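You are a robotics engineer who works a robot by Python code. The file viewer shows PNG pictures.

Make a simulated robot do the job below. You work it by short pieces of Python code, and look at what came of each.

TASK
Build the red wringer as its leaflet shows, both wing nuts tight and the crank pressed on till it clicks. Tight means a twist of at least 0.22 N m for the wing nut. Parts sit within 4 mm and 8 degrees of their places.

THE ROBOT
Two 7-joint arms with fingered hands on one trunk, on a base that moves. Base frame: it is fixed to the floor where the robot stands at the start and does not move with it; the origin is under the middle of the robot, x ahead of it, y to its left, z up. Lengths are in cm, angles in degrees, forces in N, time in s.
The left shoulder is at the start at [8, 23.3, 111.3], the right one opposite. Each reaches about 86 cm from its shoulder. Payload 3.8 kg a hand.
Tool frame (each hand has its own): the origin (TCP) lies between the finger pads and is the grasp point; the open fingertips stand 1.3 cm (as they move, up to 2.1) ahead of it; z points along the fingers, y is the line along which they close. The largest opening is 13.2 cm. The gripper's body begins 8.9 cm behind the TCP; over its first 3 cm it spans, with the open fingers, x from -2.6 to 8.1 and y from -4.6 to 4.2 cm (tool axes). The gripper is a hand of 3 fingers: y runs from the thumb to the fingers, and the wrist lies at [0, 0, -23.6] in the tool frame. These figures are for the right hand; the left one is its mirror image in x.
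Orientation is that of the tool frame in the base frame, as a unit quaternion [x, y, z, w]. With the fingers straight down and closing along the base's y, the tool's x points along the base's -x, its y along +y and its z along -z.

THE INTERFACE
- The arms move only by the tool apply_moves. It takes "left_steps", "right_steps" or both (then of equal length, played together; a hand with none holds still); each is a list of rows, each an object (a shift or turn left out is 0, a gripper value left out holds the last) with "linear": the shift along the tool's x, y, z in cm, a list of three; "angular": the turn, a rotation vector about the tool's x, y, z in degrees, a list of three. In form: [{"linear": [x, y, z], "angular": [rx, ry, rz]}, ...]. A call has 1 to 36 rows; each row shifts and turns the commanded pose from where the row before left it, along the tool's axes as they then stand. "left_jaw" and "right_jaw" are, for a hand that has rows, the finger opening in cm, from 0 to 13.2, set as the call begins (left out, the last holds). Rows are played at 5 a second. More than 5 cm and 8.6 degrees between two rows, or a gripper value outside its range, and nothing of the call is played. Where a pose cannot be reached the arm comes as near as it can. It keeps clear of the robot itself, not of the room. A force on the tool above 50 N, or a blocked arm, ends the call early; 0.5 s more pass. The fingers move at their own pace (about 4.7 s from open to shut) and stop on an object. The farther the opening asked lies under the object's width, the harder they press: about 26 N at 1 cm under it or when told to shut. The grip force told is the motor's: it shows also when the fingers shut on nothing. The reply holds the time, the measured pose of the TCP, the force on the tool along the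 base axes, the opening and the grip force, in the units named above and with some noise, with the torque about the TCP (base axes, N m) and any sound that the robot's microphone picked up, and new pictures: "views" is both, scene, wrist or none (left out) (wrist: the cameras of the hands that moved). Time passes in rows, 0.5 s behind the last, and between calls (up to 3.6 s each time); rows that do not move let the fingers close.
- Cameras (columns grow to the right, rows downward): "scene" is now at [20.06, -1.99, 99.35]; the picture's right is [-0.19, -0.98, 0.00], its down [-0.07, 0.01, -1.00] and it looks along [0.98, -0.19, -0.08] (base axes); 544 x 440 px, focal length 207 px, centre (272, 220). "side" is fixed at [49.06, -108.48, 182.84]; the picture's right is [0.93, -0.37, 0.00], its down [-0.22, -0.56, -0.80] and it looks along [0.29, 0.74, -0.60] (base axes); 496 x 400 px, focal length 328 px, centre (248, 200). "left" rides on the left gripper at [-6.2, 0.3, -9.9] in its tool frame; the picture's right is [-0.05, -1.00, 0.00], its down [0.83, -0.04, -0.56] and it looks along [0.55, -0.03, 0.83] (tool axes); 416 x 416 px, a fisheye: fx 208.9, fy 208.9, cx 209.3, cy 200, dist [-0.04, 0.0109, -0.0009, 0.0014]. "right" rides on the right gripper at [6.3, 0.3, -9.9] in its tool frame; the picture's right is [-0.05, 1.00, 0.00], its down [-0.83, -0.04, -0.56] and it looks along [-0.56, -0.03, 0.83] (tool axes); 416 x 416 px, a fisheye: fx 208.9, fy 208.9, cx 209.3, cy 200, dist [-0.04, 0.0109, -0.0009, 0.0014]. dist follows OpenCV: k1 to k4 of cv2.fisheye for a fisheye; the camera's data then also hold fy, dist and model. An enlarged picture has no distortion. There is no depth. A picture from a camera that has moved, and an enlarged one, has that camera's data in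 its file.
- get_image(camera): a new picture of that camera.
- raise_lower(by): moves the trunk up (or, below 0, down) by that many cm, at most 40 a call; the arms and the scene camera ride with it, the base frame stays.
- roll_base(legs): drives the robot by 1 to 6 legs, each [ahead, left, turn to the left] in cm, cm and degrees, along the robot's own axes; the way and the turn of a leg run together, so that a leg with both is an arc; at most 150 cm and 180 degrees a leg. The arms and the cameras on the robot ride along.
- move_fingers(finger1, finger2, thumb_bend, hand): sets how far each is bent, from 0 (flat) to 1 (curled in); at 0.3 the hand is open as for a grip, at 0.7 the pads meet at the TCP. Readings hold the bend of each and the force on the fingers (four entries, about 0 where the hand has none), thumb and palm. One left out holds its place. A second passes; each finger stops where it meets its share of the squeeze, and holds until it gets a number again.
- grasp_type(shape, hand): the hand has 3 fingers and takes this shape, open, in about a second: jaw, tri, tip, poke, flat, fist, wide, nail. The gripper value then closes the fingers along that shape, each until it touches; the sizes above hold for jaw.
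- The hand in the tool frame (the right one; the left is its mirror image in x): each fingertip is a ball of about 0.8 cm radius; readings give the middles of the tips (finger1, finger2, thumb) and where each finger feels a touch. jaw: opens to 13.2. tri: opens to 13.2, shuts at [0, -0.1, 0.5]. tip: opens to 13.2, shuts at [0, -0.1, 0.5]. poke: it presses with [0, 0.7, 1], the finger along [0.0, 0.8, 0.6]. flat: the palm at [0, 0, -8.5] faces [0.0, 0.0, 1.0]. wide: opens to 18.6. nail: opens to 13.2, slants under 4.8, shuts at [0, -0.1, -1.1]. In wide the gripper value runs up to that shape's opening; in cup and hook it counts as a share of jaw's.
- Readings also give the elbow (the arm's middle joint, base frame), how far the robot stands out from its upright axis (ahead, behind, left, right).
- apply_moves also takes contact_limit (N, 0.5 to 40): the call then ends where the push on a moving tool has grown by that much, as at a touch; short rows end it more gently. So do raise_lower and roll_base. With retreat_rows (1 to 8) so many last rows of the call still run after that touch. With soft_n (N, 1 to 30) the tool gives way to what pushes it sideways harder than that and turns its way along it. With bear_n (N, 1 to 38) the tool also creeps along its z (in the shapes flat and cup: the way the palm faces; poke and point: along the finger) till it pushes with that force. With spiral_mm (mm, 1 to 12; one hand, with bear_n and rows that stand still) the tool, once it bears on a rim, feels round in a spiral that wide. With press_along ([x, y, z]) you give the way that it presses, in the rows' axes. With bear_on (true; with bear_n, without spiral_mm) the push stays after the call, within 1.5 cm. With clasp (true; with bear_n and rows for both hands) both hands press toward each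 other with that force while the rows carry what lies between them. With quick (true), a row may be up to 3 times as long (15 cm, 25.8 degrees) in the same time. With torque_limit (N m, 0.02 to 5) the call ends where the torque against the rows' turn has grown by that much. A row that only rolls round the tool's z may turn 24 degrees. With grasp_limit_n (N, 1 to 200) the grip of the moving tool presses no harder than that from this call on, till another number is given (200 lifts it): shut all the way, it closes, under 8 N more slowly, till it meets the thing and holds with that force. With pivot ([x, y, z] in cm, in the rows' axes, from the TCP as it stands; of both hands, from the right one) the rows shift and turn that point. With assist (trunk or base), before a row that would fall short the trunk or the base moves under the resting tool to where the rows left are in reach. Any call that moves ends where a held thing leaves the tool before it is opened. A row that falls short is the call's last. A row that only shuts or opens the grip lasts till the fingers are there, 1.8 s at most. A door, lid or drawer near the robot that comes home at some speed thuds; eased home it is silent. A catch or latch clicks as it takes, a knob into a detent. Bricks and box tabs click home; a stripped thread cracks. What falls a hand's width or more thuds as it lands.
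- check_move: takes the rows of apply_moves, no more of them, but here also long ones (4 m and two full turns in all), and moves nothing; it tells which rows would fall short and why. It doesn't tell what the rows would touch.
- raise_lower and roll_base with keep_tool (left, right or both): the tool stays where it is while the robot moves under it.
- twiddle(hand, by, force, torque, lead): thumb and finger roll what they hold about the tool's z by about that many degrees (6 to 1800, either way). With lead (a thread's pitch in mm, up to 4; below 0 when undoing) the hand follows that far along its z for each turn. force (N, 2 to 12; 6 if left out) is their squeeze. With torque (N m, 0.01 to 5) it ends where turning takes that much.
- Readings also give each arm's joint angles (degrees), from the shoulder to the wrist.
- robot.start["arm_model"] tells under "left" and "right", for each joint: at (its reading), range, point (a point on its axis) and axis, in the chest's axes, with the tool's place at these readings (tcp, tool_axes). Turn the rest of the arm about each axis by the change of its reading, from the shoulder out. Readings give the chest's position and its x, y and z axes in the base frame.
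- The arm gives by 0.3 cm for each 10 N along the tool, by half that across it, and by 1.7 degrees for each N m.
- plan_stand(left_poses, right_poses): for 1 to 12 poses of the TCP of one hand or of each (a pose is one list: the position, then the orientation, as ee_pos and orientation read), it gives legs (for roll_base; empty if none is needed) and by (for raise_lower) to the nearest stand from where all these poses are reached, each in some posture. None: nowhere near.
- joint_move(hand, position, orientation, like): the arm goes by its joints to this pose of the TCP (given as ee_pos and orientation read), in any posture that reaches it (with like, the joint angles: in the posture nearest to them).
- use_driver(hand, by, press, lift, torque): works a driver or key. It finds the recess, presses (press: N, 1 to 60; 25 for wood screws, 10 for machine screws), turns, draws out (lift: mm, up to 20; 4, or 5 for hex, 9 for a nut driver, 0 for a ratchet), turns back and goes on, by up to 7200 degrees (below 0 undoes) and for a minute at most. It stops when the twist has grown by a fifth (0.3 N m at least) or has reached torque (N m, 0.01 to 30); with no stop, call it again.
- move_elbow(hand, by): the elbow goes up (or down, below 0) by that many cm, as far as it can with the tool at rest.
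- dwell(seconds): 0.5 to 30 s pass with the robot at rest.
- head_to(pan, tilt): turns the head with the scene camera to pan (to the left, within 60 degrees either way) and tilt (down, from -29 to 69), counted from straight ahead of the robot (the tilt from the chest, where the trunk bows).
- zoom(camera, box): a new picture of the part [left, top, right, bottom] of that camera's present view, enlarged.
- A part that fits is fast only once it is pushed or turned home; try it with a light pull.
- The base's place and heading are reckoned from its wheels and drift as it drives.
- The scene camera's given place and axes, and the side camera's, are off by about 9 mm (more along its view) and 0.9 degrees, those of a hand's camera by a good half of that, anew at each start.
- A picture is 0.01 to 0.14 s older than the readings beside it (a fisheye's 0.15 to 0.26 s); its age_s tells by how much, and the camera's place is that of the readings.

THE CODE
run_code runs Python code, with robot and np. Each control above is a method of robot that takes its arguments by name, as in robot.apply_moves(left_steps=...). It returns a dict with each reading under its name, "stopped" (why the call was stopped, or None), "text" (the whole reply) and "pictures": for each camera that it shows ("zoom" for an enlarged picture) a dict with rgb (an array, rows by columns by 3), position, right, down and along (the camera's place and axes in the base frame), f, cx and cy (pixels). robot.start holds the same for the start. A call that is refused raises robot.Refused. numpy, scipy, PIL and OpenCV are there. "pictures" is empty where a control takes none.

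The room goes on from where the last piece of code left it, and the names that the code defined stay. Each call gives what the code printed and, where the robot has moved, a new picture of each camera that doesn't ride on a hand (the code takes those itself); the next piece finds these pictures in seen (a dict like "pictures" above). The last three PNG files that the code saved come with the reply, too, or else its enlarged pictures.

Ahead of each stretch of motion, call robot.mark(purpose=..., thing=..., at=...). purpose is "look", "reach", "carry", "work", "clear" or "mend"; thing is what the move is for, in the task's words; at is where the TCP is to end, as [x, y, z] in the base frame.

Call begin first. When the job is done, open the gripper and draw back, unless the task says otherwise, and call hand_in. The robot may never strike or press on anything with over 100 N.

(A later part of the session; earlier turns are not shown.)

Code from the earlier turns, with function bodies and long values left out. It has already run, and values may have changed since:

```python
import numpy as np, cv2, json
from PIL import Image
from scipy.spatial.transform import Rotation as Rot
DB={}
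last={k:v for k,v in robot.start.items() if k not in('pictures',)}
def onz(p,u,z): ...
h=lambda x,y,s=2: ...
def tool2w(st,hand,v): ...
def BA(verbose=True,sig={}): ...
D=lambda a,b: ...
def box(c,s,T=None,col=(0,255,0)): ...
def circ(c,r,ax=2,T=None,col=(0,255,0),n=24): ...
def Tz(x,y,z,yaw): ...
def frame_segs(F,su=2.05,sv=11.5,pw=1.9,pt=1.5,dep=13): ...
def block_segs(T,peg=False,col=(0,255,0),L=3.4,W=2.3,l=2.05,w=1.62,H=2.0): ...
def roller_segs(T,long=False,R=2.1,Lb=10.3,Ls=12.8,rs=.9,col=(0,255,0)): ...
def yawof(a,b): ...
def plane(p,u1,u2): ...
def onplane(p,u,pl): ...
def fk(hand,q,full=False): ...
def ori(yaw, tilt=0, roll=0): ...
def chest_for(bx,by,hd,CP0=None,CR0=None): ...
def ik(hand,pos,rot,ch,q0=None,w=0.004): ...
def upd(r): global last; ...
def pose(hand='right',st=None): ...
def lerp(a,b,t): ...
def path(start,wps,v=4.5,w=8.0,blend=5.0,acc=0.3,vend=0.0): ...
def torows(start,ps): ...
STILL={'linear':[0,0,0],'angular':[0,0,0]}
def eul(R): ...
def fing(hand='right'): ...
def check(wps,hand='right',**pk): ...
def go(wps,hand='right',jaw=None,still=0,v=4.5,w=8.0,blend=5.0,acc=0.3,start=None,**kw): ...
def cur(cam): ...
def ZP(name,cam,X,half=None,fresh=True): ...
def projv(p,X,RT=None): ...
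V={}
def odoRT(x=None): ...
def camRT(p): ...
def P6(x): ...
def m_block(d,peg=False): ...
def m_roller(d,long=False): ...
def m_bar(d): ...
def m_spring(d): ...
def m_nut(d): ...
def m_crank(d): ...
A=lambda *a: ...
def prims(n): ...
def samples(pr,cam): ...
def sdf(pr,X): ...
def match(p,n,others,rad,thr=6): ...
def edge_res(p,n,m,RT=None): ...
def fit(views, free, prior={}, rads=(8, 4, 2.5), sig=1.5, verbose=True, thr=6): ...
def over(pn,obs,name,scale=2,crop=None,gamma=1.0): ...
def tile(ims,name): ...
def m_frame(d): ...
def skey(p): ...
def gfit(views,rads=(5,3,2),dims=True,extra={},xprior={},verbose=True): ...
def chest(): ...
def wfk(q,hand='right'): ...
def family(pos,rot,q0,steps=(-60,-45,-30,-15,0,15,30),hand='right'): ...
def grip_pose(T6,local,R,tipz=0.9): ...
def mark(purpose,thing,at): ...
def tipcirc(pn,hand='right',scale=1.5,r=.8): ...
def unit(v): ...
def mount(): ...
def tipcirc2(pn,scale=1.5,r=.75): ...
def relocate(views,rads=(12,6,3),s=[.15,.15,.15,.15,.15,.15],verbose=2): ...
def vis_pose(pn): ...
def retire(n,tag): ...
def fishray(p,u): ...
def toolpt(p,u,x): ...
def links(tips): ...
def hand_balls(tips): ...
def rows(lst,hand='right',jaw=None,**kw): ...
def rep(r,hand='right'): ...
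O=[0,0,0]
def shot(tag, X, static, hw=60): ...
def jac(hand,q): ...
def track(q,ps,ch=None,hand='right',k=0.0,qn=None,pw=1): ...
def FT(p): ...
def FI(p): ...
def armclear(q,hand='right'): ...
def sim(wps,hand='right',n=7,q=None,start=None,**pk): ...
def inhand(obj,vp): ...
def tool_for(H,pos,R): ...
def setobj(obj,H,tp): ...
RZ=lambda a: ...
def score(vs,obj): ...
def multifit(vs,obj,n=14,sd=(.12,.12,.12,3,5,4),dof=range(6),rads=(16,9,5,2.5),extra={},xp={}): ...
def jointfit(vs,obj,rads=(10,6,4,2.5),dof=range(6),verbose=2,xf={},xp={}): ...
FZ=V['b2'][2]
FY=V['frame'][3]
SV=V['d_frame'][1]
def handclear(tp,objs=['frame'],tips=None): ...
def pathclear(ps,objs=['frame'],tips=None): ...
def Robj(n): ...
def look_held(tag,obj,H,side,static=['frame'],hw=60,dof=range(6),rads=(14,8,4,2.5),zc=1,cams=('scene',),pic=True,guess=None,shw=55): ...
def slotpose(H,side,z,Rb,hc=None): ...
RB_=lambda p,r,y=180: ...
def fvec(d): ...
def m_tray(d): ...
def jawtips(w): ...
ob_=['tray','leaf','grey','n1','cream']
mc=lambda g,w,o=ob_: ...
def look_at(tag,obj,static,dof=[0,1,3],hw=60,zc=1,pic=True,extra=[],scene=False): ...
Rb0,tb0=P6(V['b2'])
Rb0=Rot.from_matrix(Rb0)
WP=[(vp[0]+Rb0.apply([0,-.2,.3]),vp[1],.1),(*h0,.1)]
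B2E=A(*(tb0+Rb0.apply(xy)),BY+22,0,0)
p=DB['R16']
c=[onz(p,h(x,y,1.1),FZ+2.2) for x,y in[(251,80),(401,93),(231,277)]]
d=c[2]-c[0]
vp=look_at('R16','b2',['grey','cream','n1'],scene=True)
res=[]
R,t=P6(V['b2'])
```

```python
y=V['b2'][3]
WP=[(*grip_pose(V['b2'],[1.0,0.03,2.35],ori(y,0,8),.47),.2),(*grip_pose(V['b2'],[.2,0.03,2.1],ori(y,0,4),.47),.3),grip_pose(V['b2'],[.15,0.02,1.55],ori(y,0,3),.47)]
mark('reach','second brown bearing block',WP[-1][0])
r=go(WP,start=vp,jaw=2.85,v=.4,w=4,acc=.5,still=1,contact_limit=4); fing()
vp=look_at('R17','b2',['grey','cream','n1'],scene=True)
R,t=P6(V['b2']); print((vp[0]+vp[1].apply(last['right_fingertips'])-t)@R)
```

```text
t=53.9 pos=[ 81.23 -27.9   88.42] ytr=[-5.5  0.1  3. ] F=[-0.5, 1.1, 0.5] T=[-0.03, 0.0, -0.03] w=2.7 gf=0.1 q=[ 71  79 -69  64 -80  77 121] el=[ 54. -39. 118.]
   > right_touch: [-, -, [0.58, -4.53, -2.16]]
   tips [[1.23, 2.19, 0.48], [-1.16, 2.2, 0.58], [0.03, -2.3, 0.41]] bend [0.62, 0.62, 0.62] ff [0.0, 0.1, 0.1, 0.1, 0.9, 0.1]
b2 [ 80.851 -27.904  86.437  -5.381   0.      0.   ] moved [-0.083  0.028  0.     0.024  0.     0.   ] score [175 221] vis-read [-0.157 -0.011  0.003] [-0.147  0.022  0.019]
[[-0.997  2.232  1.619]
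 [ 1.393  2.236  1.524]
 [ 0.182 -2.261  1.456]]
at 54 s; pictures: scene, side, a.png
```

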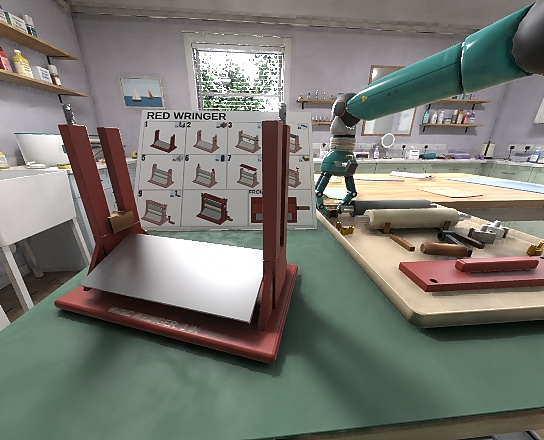

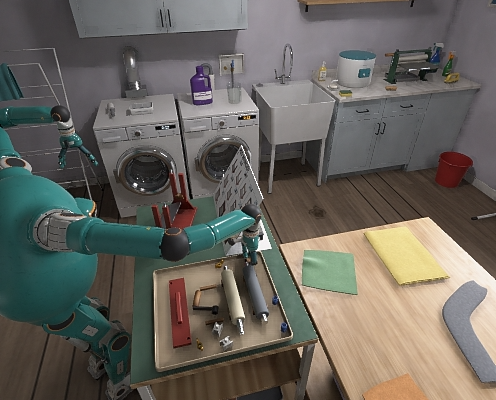

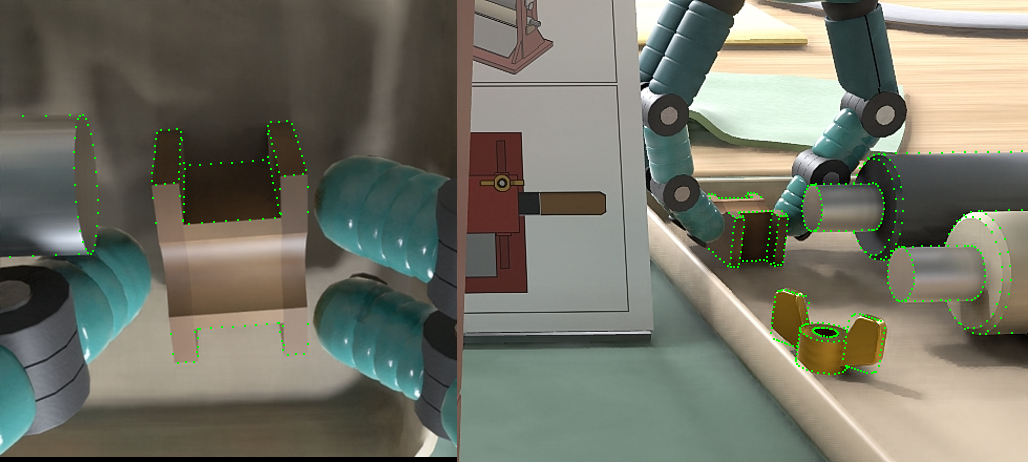

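```python
r=rows([O,O,O,O],jaw=0,grasp_limit_n=10); fing()
vp=look_at('R18','b2',['grey','cream','n1'],dof=range(6),pic=False); H=inhand('b2',vp)
E=slotpose(H,-1,0.45,RB_(0,0))
WP=[(vp[0]+[0,0,7],vp[1],3),((74,-28,104),ori(25,0,3),8),((60,-13,113.5),ori(115),6),(E[0]+[0,0,3.6],E[1],1.6),E]
pathclear(path(vp,WP,v=2,w=4),['frame','leaf','grey','cream']); q=sim(WP,start=vp,n=5); check(WP)
```

```text
t=55.2 pos=[ 81.23 -27.94  88.39] ytr=[-5.5  0.1  3. ] F=[0.2, -0.6, -0.4] T=[0.01, 0.02, -0.02] w=1.92 gf=9.8 q=[ 71  79 -69  64 -80  77 121] el=[ 54. -39. 118.]
   > left_mean force: [0.08, 0.16, -0.17]
   > right_mean force: [0.06, 0.14, 0.17]
   > right_touch: [[1.2, 1.3, 0.54], [-1.16, 1.15, 0.49], [0.05, -1.15, 0.36]]
   tips [[1.17, 1.78, 0.46], [-1.23, 1.79, 0.49], [0.01, -1.77, 0.4]] bend [0.64, 0.64, 0.64] ff [4.6, 4.7, 0.1, 0.1, 9.4, 0.1]
b2 [ 80.858 -27.978  86.48   -5.402  -0.377  -0.516] moved [ 0.006 -0.074  0.043 -0.021 -0.377 -0.516] score [ 93 118] vis-read [-0.153 -0.014 -0.026] [-0.131  0.01   0.008]
{'f1': (0.99, 'frame'), 'f2': (1.07, 'leaf'), 'th': (0.38, 'grey'), 'body': (2.11, 'leaf'), 'cam': (5.53, 'leaf'), 'back': (3.49, 'leaf')}
4 [ 79  91 -65  78 -77  90 110] el [ 50. -43. 123.] err 0.0 clear 9.0
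9 [ 84  96 -60  95 -74  97  87] el [ 49. -44. 126.] err 0.0 clear 9.0
14 [ 90  92 -55 107 -71 104  66] el [ 50. -42. 126.] err 0.0 clear 9.0
19 [ 96  82 -51 114 -66 109  48] el [ 53. -38. 127.] err 0.0 clear 9.0
24 [ 94  71 -52 121 -68 107  38] el [ 56. -33. 125.] err 0.0 clear 9.0
25 rows: every row is in reach
right fingertips at the last pose, as now bent (base frame): [[53.2, -7.6, 108.8], [51.1, -6.5, 108.8], [53.8, -3.9, 108.7]]
at 55 s; pictures: scene, side, 257_zoom.png, 258_zoom.png
```

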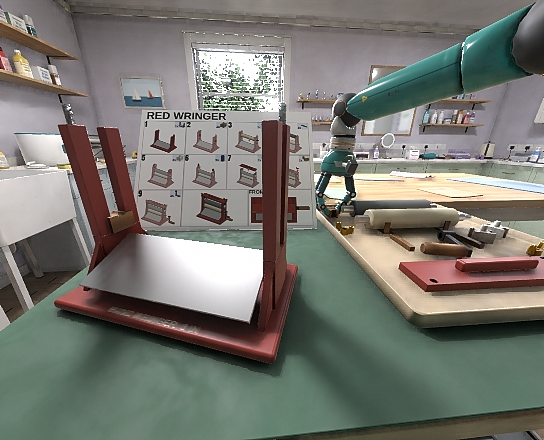

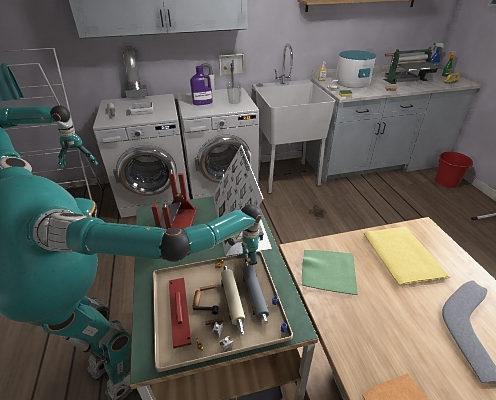

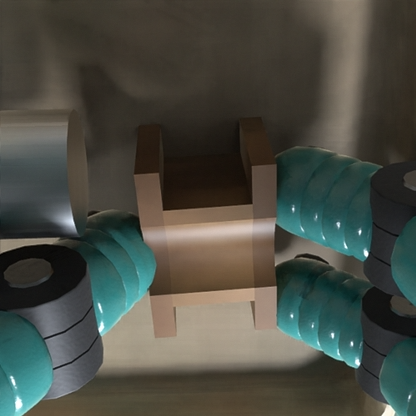

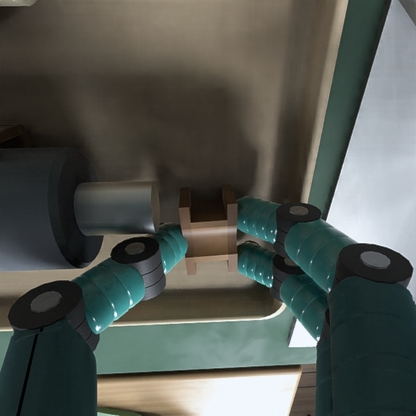

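```python
def nopic(): Image.new('RGB',(8,8)).save('a.png')
E=slotpose(H,-1,0.55,RB_(0,0)); WP[-2]=(E[0]+[0,0,3.8],E[1],1.6); WP[-1]=E
mark('carry','second brown bearing block',E[0]-[0,0,13.7])
r=go(WP,start=vp,v=4,acc=.2,still=2); fing()
H,vp=look_held('R19','b2',H,-1,shw=65)
```

```text
t=60.9 pos=[ 53.01  -5.64 109.36] ytr=[152.3  -0.2   3.4] F=[0.6, 0.6, 0.4] T=[0.0, 0.03, 0.0] w=1.92 gf=10.1 q=[100  74 -59 121 -66 102  36] el=[ 55. -34. 127.]
   > left_mean force: [0.07, 0.3, -0.29]
   > right_mean force: [0.18, 0.1, -0.26]
   > right_touch: [[1.15, 1.04, 0.4], [-1.18, 1.2, 0.53], [0.01, -1.2, 0.43]]
   tips [[1.15, 1.67, 0.45], [-1.23, 1.68, 0.54], [0.01, -1.77, 0.4]] bend [0.65, 0.64, 0.64] ff [5.4, 4.3, 0.0, 0.1, 9.8, 0.1]
scores [array([86, 99]), array([ 88, 101])] in frame [ -0.012 -11.876   0.577] ang 0.48 [0.729 0.774] 
 vis-read [-0.117 -0.16  -0.188] dH [ 0.015 -0.032  0.017] [-0.942  1.152 -0.393]
at 61 s; pictures: scene, side, a.png
```

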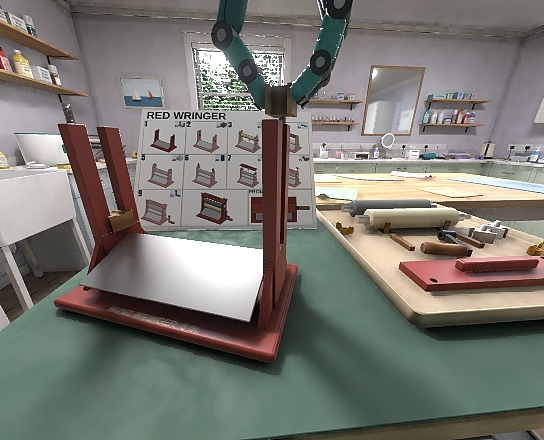

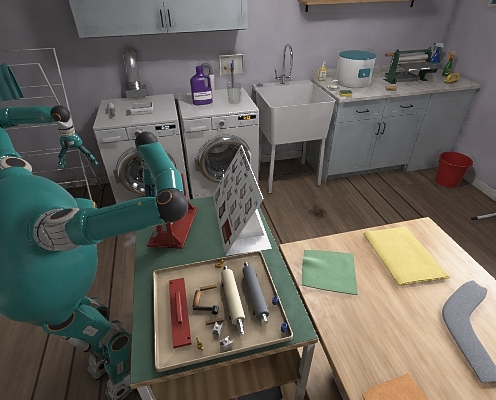

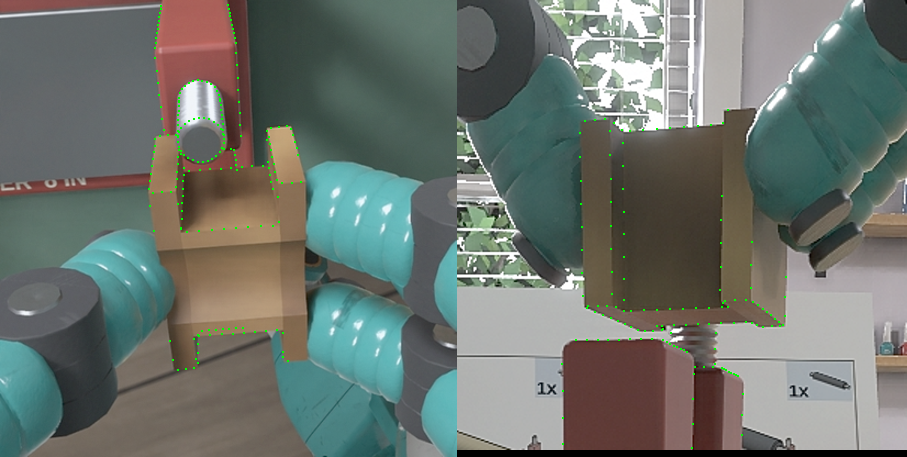

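```python
r=go([slotpose(H,-1,0.2,RB_(0,0))],start=vp,v=.3,w=2,acc=1,still=2)
H,vp=look_held('R20','b2',H,-1,shw=65,pic=False); nopic()
```

```text
t=61.8 pos=[ 53.34  -5.26 108.97] ytr=[152.    0.7   3. ] F=[0.5, -0.5, 0.0] T=[0.0, -0.01, 0.0] w=1.92 gf=10.3 q=[100  74 -59 120 -67 102  36] el=[ 55. -34. 127.]
   > left_mean force: [-0.14, 0.07, -0.1]
   > right_mean force: [0.26, 0.13, 0.01]
   > right_touch: [[1.11, 1.1, 0.48], [-1.22, 1.17, 0.57], [-0.01, -1.26, 0.4]]
scores [array([83, 92]), array([70, 84])] in frame [  0.108 -11.459   0.24 ] ang -0.11 [-0.052  0.077] 
 vis-read [-0.15  -0.249 -0.167] dH [ 0.01  -0.002 -0.034] [ 0.1   -0.174  0.092]
at 62 s; pictures: scene, side, a.png
```

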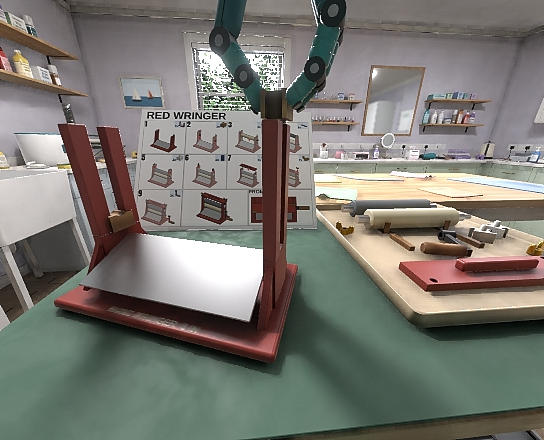

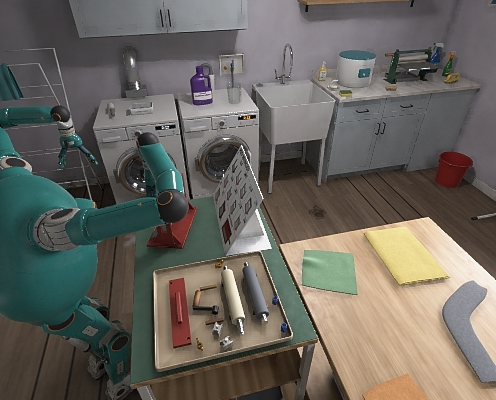

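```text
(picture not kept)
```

```python
def steps(ps,start,hand='right',jaw=None,still=0,**kw):
    a={hand+'_steps':torows(start,ps)+[STILL]*still,**kw}
    if jaw is not None: a[hand+'_jaw']=jaw
    r=upd(robot.apply_moves(**a)); rep(r,hand); return r
r=steps([slotpose(H,-1,z,RB_(0,0)) for z in(.2,.05,-.2,-.5,-.9,-1.35,-1.8,-2.25,-2.6)],vp,still=1,contact_limit=3)
H,vp=look_held('R21','b2',H,-1,shw=65,pic=False); nopic()
```

```text
t=64.0 pos=[ 53.31  -5.28 106.25] ytr=[152.1   0.7   3. ] F=[-2.2, -0.5, 0.4] T=[0.01, 0.05, 0.01] w=1.93 gf=10.0 q=[ 96  74 -61 123 -70  99  36] el=[ 55. -34. 125.]
   > right_touch: [[1.09, 1.19, 0.39], [-1.16, 1.16, 0.5], [-0.03, -1.18, 0.42]]
scores [array([37, 58]), array([26, 37])] in frame [ -0.021 -11.447  -2.572] ang 0.22 [0.245 0.474] 
 vis-read [-0.166 -0.166 -0.154] dH [-0.058  0.021  0.108] [-0.492  0.322 -0.355]
at 64 s; pictures: scene, side, a.png
```

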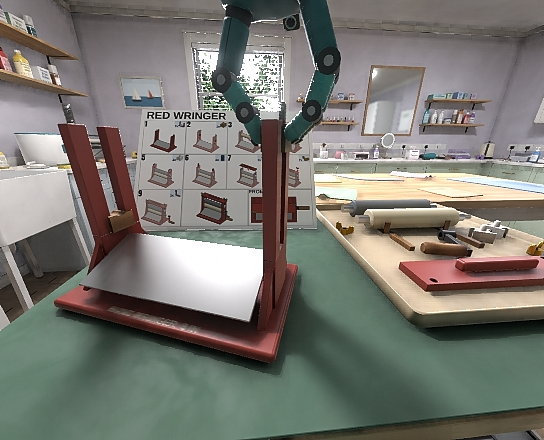

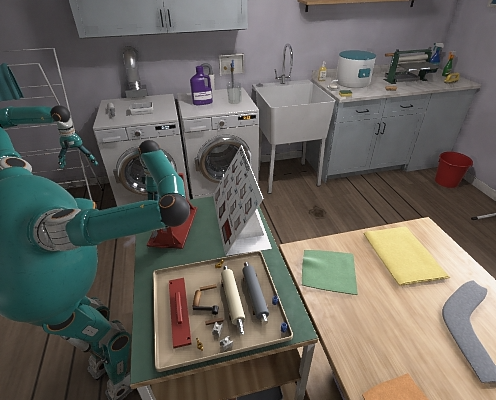

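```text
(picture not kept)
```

```python
def about(tp,c,rv): R=Rot.from_rotvec(np.radians(rv)); return c+R.apply(tp[0]-c),R*tp[1]
c=vp[0]+vp[1].apply([0,0,.45]); ax=fvec([0,1,0])
ps=[about(vp,c,ax*a) for a in(2,5,9,13,17,20)]; ps=[(p[0]+fvec([-.02,-.015,-.03*(i+1)]),p[1]) for i,p in enumerate(ps)]; print(eul(ps[-1][1]))
r=steps(ps,vp,jaw=0,grasp_limit_n=7,contact_limit=8,still=1); fing()
b=V['b2'].copy(); b[2]-=.18; V['b2']=b; H=inhand('b2',ps[-1])
H,vp=look_held('R22','b2',H,-1,shw=65); R,t=P6(V['b2']); print((vp[0]+vp[1].apply(last['right_fingertips'])-t)@R)
```

```text
[152.761  20.753   2.733]
t=65.8 pos=[ 53.29  -5.17 106.04] ytr=[153.1  20.6   2.7] F=[-0.9, 0.2, 1.8] T=[-0.02, -0.06, -0.02] w=1.81 gf=7.0 q=[ 88  78 -57 113 -57  94  22] el=[ 55. -37. 123.]
   > right_touch: [[1.06, 1.14, 0.5], [-1.19, 1.26, 0.44], [-0.06, -1.25, 0.59]]
   tips [[1.21, 1.83, 0.55], [-1.28, 1.79, 0.47], [0.01, -1.77, 0.4]] bend [0.64, 0.64, 0.65] ff [3.8, 3.7, 0.1, 0.0, 6.9, 0.0]
scores [array([41, 50]), array([38, 43])] in frame [ -0.035 -11.45   -2.717] ang -0.01 [-2.575  0.59 ] 
 vis-read [ 0.009 -0.352 -0.217] dH [-0.099  0.031 -0.068] [-0.171 -3.3    0.299]
[[-0.936  1.933  1.019]
 [ 1.412  1.874  1.85 ]
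 [ 0.178 -1.678  1.401]]
at 66 s; pictures: scene, side, a.png
```

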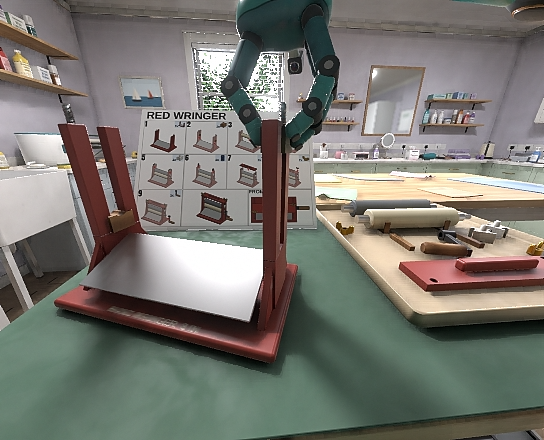

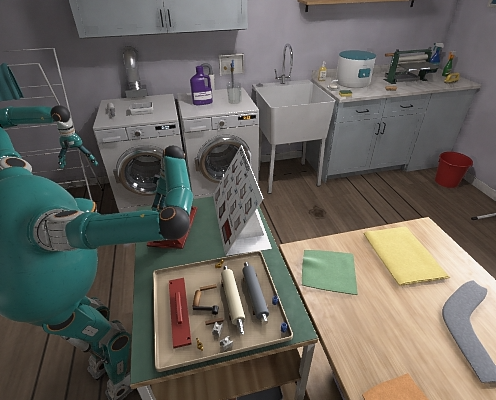

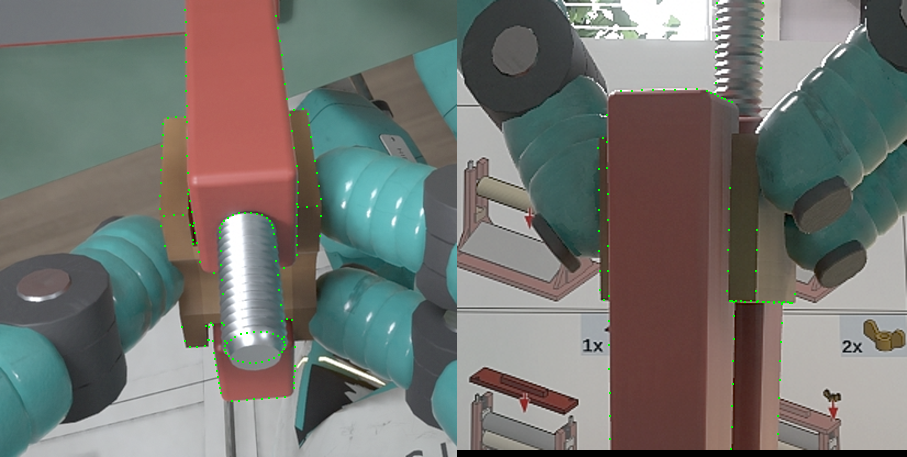

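```python
c=vp[0]+vp[1].apply([0,0,.45])
seq=[(3,.03),(7,.07),(11,.11),(15,.15),(18.5,.2),(21,.25),(20,.4),(18.7,.7)]+[(18.7,d) for d in np.linspace(1.15,10.0,19)]+[(18.7,10.25)]
ps=[(lambda p:(p[0]+fvec([0,-.02,-d]),p[1]))(about(vp,c,ax*a)) for a,d in seq]; pathclear(ps); Q=track(last['right_joint angles'],ps); print(np.round(Q[-1]),armclear(Q[-1]))
r=steps(ps,vp,contact_limit=7,still=1); fing()
V['b2'][2]+=pose()[0][2]-106.04; H=inhand('b2',(pose()[0]+[-.1,-.25,-.2],pose()[1]))
H,vp=look_held('R23','b2',H,-1,shw=65)
```

```text
{'f1': 0.43, 'f2': 0.34, 'th': 0.61, 'body': 0.46, 'cam': 5.02, 'back': 1.02}
[ 70.  76. -60. 105. -53.  84.   3.] 9.0
t=71.9 pos=[53.39 -5.41 95.67] ytr=[153.8  39.3   2.6] F=[2.1, -0.5, 1.0] T=[0.02, -0.03, -0.05] w=1.8 gf=6.9 q=[ 70  75 -60 104 -53  84   3] el=[ 54. -38. 117.]
   > right_touch: [[1.03, 1.11, 0.49], [-1.03, 1.18, 0.65], [0.03, -1.15, 0.5]]
   tips [[1.15, 1.75, 0.51], [-1.28, 1.79, 0.47], [-0.06, -1.83, 0.51]] bend [0.64, 0.64, 0.65] ff [3.2, 3.4, 0.0, 0.0, 7.7, 0.0]
scores [array([35, 42]), array([24, 34])] in frame [ -0.066 -11.55  -12.863] ang 0.03 [-0.144  0.216] 
 vis-read [-0.203 -0.193 -0.057] dH [ 0.016  0.107 -0.111] [ 0.232  2.393 -0.293]
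at 72 s; pictures: scene, side, a.png
```

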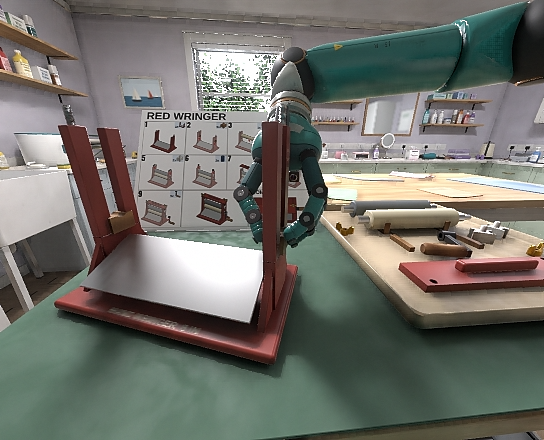

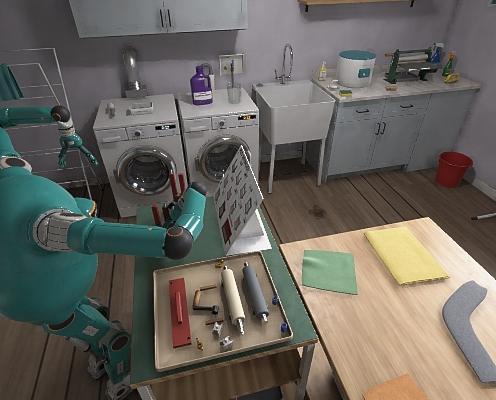

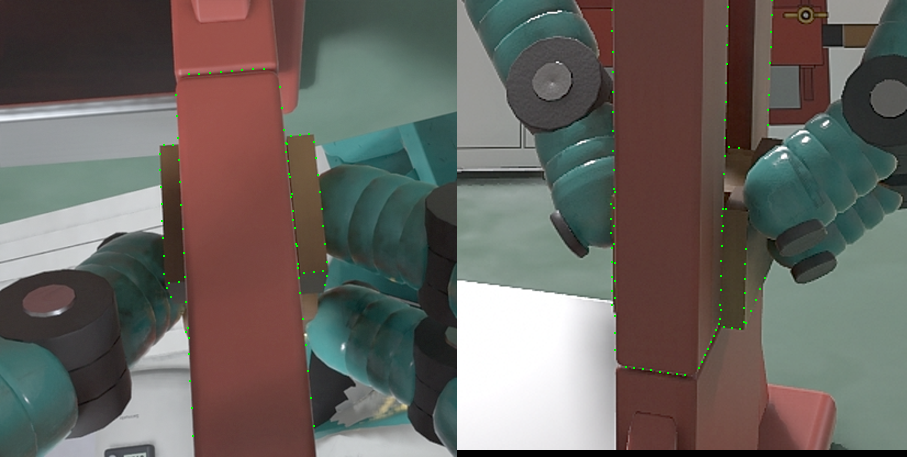

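```python
e=(vp[0]+[0,0,-.27],vp[1]); r=steps([e],vp)
CY=V['cream'][3]
GR=grip_pose(V['cream'],[-0.07,-.2,-.28],ori(CY+90),.47); PGR=(GR[0]+[0,0,4.5],GR[1])
WP=[(e[0]+fvec([6,0,5.5]),e[1],3),(FT([11,-14,-1]),ori(135,22),4),((68,-34,100),ori(95,5),5),PGR]
pathclear(path(e,WP,v=2,w=4),['frame','leaf','grey','cream'],jawtips(5.2)); q=sim(WP,start=e,n=4)
mark('clear','second brown bearing block',WP[0][0])
r=rows([O],jaw=3.0)
mark('reach','cream roller',GR[0])
r=go(WP,start=e,jaw=5.3,still=1,acc=.22,v=4); fing()
V['b2']=A(*FT([0,-SV,-13.17]),FY,0,0)
ZP('C24','scene',V['b2'][:3]+[0,0,1]);ZP('S24','side',V['b2'][:3]+[0,0,1]); fit({'C24':['b2','-frame']},{'b2':range(6)},{'b2':(V['b2'].copy(),[.05,.05,.3,2,2,2])}); print(FI(V['b2'][:3]))
vp=look_at('R24','cream',['n1','crank','grey'],hw=90,zc=0,extra=[V['n1'][:3],V['crank'][:3]])
tile([Image.open('a.png'),over('C24',['b2','frame'],None,1)],'a.png')
```

```text
t=72.4 pos=[53.35 -5.45 95.4 ] ytr=[153.8  39.2   2.6] F=[0.5, 0.2, 1.5] T=[-0.01, 0.0, -0.01] w=1.82 gf=7.4 q=[ 70  75 -60 104 -53  84   3] el=[ 54. -38. 117.]
   > right_touch: [[1.09, 1.05, 0.49], [-1.12, 1.2, 0.59], [-0.03, -1.2, 0.54]]
{'f1': (2.05, 'frame'), 'f2': (1.85, 'frame'), 'th': (1.86, 'frame'), 'body': (0.73, 'frame'), 'cam': (5.27, 'frame'), 'back': (1.3, 'frame')}
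3 [ 76  83 -57  97 -52  93   4] el [ 53. -40. 121.] err 0.0 clear 9.0
7 [ 75 101 -58 104 -60  86  18] el [ 46. -46. 126.] err 0.0 clear 9.0
10 [ 68 111 -63 101 -66  79  24] el [ 42. -49. 128.] err 0.0 clear 9.0
14 [ 60 111 -71  93 -70  69  29] el [ 42. -49. 127.] err 0.0 clear 9.0
t=73.8 pos=[53.33 -5.46 95.38] ytr=[153.8  39.3   2.6] F=[0.4, 0.1, 0.3] T=[0.01, -0.01, 0.01] w=2.93 gf=0.1 q=[ 70  75 -60 104 -53  84   3] el=[ 54. -38. 117.]
   > left_mean force: [0.07, 0.04, -0.08]
   > right_mean force: [0.55, 0.11, 0.46]
t=77.7 pos=[ 69.36 -41.08  93.75] ytr=[82.5  0.1 -0.1] F=[0.0, 0.1, -0.1] T=[-0.02, 0.01, 0.04] w=5.24 gf=0.1 q=[ 58 111 -68  92 -70  69  29] el=[ 42. -49. 127.]
   tips [[1.23, 3.42, 0.44], [-1.19, 3.39, 0.47], [-0.01, -3.52, 0.37]] bend [0.54, 0.54, 0.54] ff [0.1, 0.0, 0.0, 0.0, 0.0, 0.0]
edges 58 median px 0.22
  b2 [ 53.28   -5.555  93.511 -27.569  -0.18    0.015] +- [0.04 0.01 0.02 0.2  0.38 0.31]
[ -0.012 -11.546 -13.181]
cream [ 69.065 -41.245  89.01   -7.935   0.      0.   ] moved [-0.003 -0.024  0.     0.072  0.     0.   ] score [71 72] vis-read [-0.155 -0.193 -0.211] [-0.16  -0.036  0.018]
at 78 s; pictures: scene, side, a.png
```

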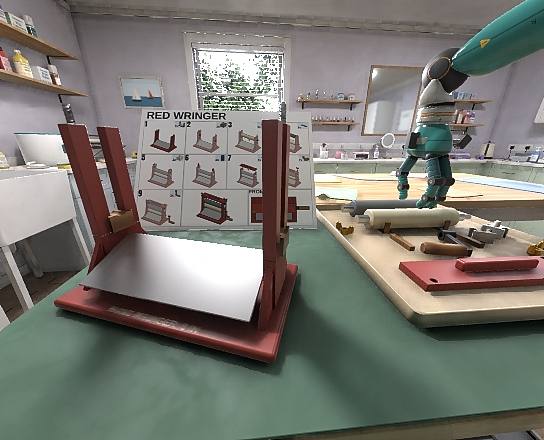

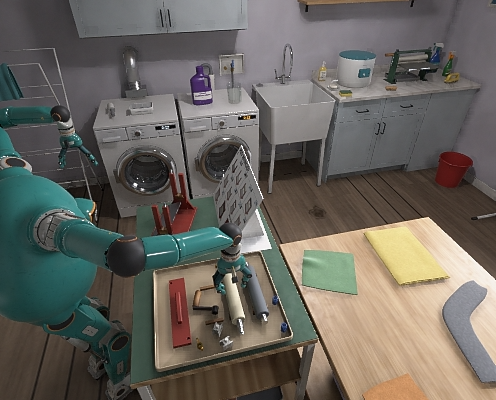

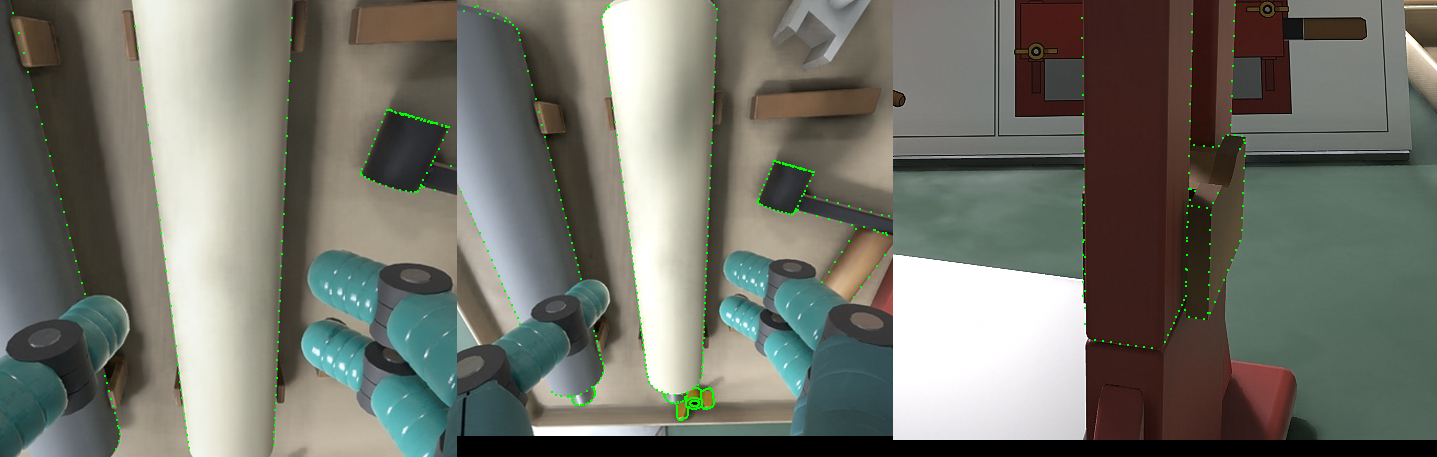

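```python
GR=grip_pose(V['cream'],[-0.07,-.25,-.3],ori(V['cream'][3]+90),.47)
r=go([GR],start=vp,v=1.4,acc=.35,still=1)
old=V['cream'].copy(); vp=look_at('R25','cream',['n1','crank','grey'],hw=90,zc=0,extra=[V['crank'][:3]],pic=False); print(vp[0]-GR[0])
if np.abs(V['cream']-old)[:2].max()<.25:
    r=rows([O,O,O,O],jaw=0,grasp_limit_n=200); fing()
    H=inhand('cream',vp); retire('cream','0')
    mark('carry','cream roller',tool_for(H,FT([0,0,-10.4]),RZ(FY))[0])
    e=(vp[0]+[0,0,3],vp[1]); r=go([e],start=vp,v=1,acc=.3,still=2); fing()
    setobj('cream',H,e); ZP('C26','scene',V['cream'][:3],80); ZP('S26','side',V['cream'][:3],50)
    fit({'C26':['cream'],'S26':['cream']},{'cream':[0,1,2,3,5]},rads=(14,8,4,2.5)); tile([over('C26',['cream'],None,1),over('S26',['cream'],None,1)],'a.png')
```

```text
t=79.3 pos=[ 69.18 -41.49  89.32] ytr=[81.9 -0.   0.2] F=[0.3, -0.6, -0.9] T=[0.0, -0.02, 0.02] w=5.24 gf=0.1 q=[ 55 108 -71  92 -71  63  30] el=[ 43. -49. 126.]
cream [ 69.068 -41.245  89.01   -7.944   0.      0.   ] moved [ 0.003 -0.     0.    -0.009  0.     0.   ] score [61 62] vis-read [-0.157 -0.022 -0.077] [-0.079 -0.019 -0.096]
[ 0.062 -0.029  0.063]
t=81.1 pos=[ 69.16 -41.37  89.26] ytr=[81.9 -0.   0.2] F=[-0.6, 1.4, 0.1] T=[-0.01, 0.03, 0.01] w=3.95 gf=25.9 q=[ 55 108 -71  92 -71  63  30] el=[ 43. -49. 126.]
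   > left_mean force: [0.06, 0.07, -0.25]
   > right_mean force: [-0.47, 0.31, 0.1]
   > right_touch: [[1.22, 2.2, 0.53], [-1.14, 2.23, 0.46], [-0.05, -2.05, 0.29]]
   tips [[1.13, 2.82, 0.46], [-1.16, 2.78, 0.51], [-0.04, -2.7, 0.34]] bend [0.58, 0.58, 0.58] ff [11.9, 12.5, 0.0, 0.0, 23.9, 0.0]
t=82.8 pos=[ 69.   -41.32  92.4 ] ytr=[81.9 -0.   0.2] F=[-0.5, -0.1, -5.2] T=[-0.03, 0.0, -0.03] w=3.95 gf=26.0 q=[ 56 110 -68  92 -70  67  30] el=[ 42. -49. 127.]
   > left_mean force: [0.35, -0.04, 0.01]
   > right_mean force: [-0.19, -0.2, -5.93]
   > right_touch: [[1.16, 2.22, 0.49], [-1.19, 2.12, 0.49], [0.07, -2.1, 0.38]]
   tips [[1.13, 2.82, 0.46], [-1.16, 2.78, 0.51], [-0.04, -2.7, 0.34]] bend [0.58, 0.58, 0.58] ff [11.6, 12.2, 0.0, 0.0, 23.8, 0.0]
edges 420 median px 0.14
  cream [ 69.004 -41.208  91.941  -8.007   0.     -0.246] +- [0.01 0.01 0.01 0.07 0.05]
at 83 s; pictures: scene, side, a.png
```

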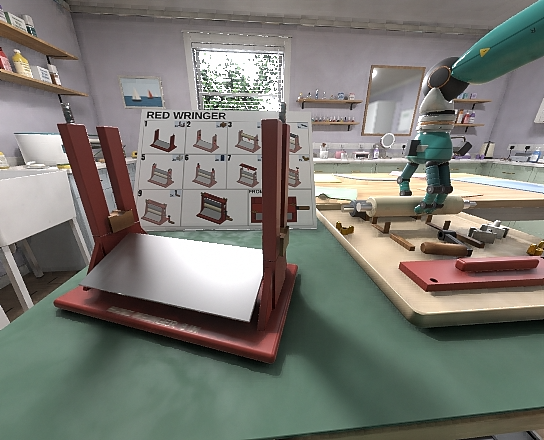

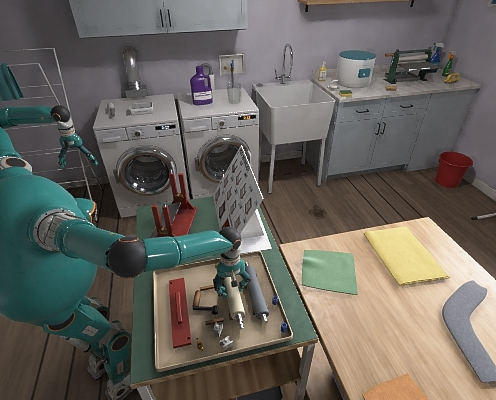

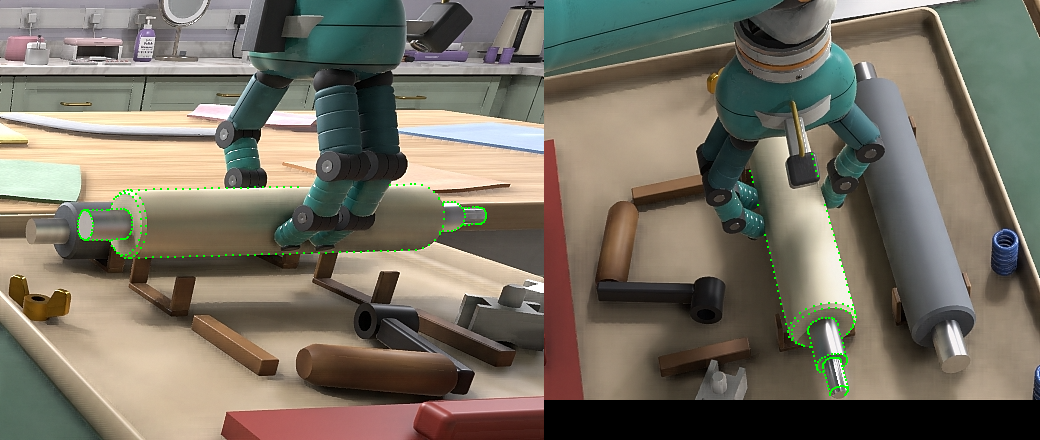

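```python
H=inhand('cream',e)
E=tool_for(H,FT([0,0,2.4])+[0,.15,0],RZ(FY))
WP=[(e[0]+[-1,1,12],e[1],8),((64,-24,113),ori(73),7),(E[0]+[0,0,3.3],E[1],2.5),E]
q=sim(WP,start=e,n=3)
r=go(WP,start=e,v=3.8,acc=.18,still=2)
def look_long(tag,obj,H,static,dof=[0,1,2,3,5],pic=True,zc=0,cams=('scene','side')):
    g=pose(); g=(g[0]+[-.13,-.2,-.15],g[1]); setobj(obj,H,g); R,t=P6(V[obj]); L_,R_=t+R@[0,11.5,zc],t+R@[0,-11.5,zc]
    ZP(tag+'L','scene',L_);ZP(tag+'R','scene',R_,70); vs={tag+'L':[obj]+['-'+o for o in static]}; vs[tag+'R']=vs[tag+'L']
    relocate({k:static+['-'+obj] for k in vs},(5,3),.03,0)
    fit(vs,{obj:dof},{obj:(V[obj].copy(),[.3,.3,.3,2,2,2])},(16,9,5,2.5),verbose=0)
    ZP(tag+'hL','right',L_,45);ZP(tag+'hR','right',R_,45,False);ZP(tag+'hw','right',t,120,False)
    hv={tag+k:[obj]+static for k in('hL','hR','hw')}
    relocate(hv,(12,7,4),verbose=0)
    jointfit({**hv,**{k:[obj]+static for k in vs}},obj,(5,3,2.2),dof,verbose=0); vp=vis_pose(tag+'hw')
    R,t=P6(V[obj]); print('scores',[np.round(score({k:[obj]+static},obj)).astype(int) for k in list(vs)+list(hv)],'\n centre',FI(t),'left',FI(t+R@[0,SV,0]),'right',FI(t+R@[0,-SV,0]),'pitch',round(V[obj][4],2),'vis-read',vp[0]-pose()[0])
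    if pic: tile([over(tag+k,[obj]+static,None,.9,gamma=.75) for k in('L','R','hL')],'a.png')
    else: nopic()
    return inhand(obj,vp),vp
H,vp=look_long('R27','cream',H,['frame'])
```

```text
5 [ 69 113 -50 102 -69  94  51] el [ 41. -49. 129.] err 0.0 clear 9.0
10 [ 88  83 -43 108 -72 112  99] el [ 53. -39. 125.] err 0.0 clear 9.0
16 [ 97  55 -53 100 -80 108 123] el [ 58. -24. 123.] err 0.0 clear 9.0
t=87.7 pos=[ 58.54   4.58 109.55] ytr=[62.7  0.4  0.2] F=[0.2, -0.1, -6.1] T=[-0.02, -0.04, -0.01] w=3.95 gf=25.7 q=[107  59 -68 100 -73  98 120] el=[ 57. -25. 128.]
   > left_mean force: [-0.04, -0.12, -0.2]
   > right_mean force: [-0.19, -0.01, -6.03]
   > right_touch: [[1.22, 2.21, 0.54], [-1.26, 2.24, 0.5], [0.04, -2.15, 0.31]]
scores [array([39, 44]), array([124, 173]), array([42, 45]), array([38, 42]), array([79, 86])] 
 centre [-0.085 -0.036  2.574] left [-0.159 11.453  2.564] right [ -0.011 -11.526   2.584] pitch 0.11 vis-read [-0.173 -0.111 -0.113]
at 88 s; pictures: scene, side, a.png
```

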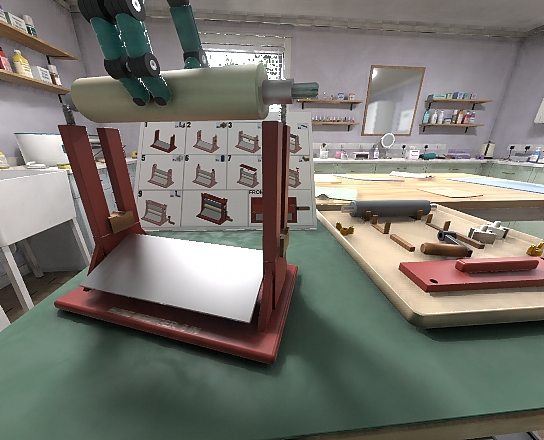

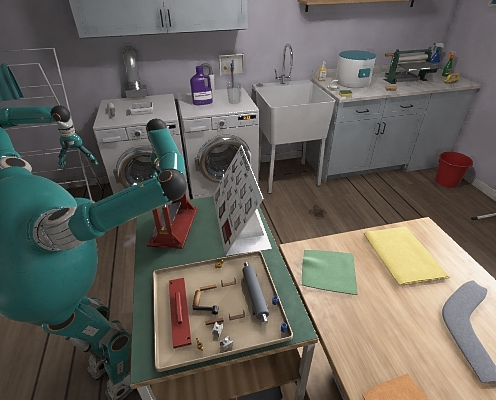

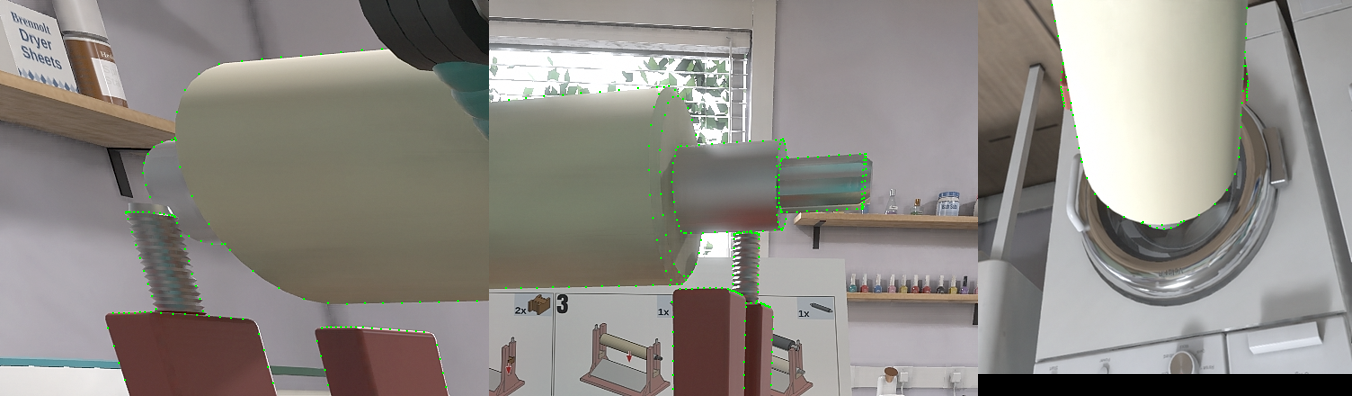

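```python
def fpose(H,z,pitch=0): return tool_for(H,FT([0,0,z]),Rot.from_euler('ZYX',[FY,pitch,0],degrees=True))
r=steps([fpose(H,z) for z in[2.3,1.9,1.4,.9,.5,.15,-.2,-.6]+list(np.linspace(-1.1,-7.9,15))+[-8.2]],vp,contact_limit=4,still=1)
H,vp=look_long('R28','cream',H,['frame','b1','b2'],pic=False)
```

```text
t=92.9 pos=[58.69  4.65 98.67] ytr=[62.3  0.2  0.3] F=[-0.3, -0.4, -7.0] T=[0.01, 0.03, 0.0] w=3.95 gf=25.6 q=[ 97  58 -73 106 -83  89 122] el=[ 58. -25. 123.]
   > right_touch: [[1.2, 2.22, 0.47], [-1.16, 2.18, 0.46], [-0.01, -2.15, 0.4]]
scores [array([28, 30]), array([114, 147]), array([40, 43]), array([21, 41]), array([80, 85])] 
 centre [ 0.049  0.097 -8.347] left [ 0.077 11.587 -8.335] right [  0.021 -11.392  -8.359] pitch 0.13 vis-read [-0.131 -0.097 -0.163]
at 93 s; pictures: scene, side, a.png
```

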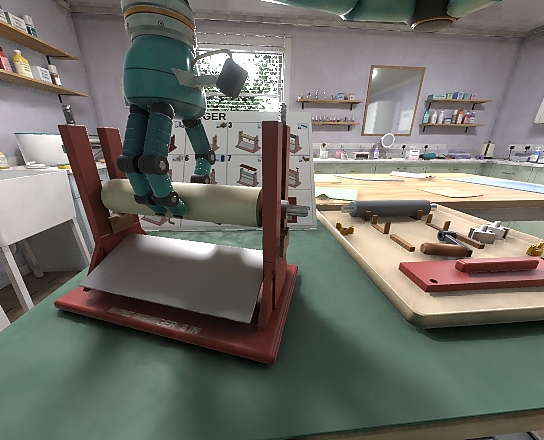

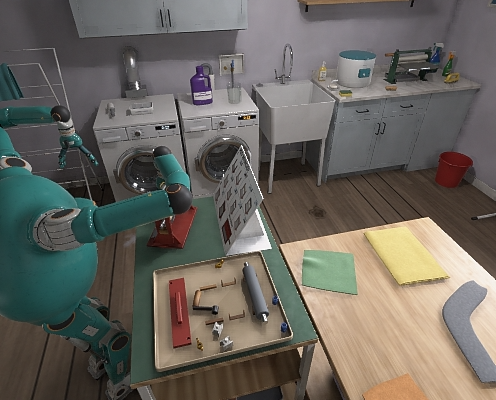

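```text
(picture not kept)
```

```python
r=steps([(lambda p:(p[0]+fvec([0,-.04,0]),p[1]))(fpose(H,z)) for z in[-8.5,-8.8,-9.2,-9.6,-9.95,-10.2,-10.35,-10.5,-10.62,-10.74]],vp,contact_limit=5,still=1)
H,vp=look_long('R29','cream',H,['frame','b1','b2'],pic=True)
```

```text
t=95.5 pos=[58.58  4.61 96.76] ytr=[62.3  0.2 -0.3] F=[-0.5, 0.1, -4.0] T=[0.01, 0.0, 0.03] w=3.95 gf=25.7 q=[ 95  57 -74 106 -85  87 123] el=[ 58. -25. 122.]
   > right_touch: [[1.11, 2.22, 0.48], [-1.23, 2.21, 0.55], [-0.04, -2.01, 0.26]]
   > stopped in row 10 (right hand): the force on the tool changed by as much as was asked; the commanded pose now lies on the row's line, as far along as the tool got
scores [array([28, 30]), array([103, 136]), array([40, 43]), array([41, 42]), array([81, 84])] 
 centre [ -0.053  -0.018 -10.295] left [ -0.047  11.471 -10.287] right [ -0.059 -11.508 -10.303] pitch -0.28 vis-read [-0.174 -0.142 -0.217]
at 96 s; pictures: scene, side, a.png
```

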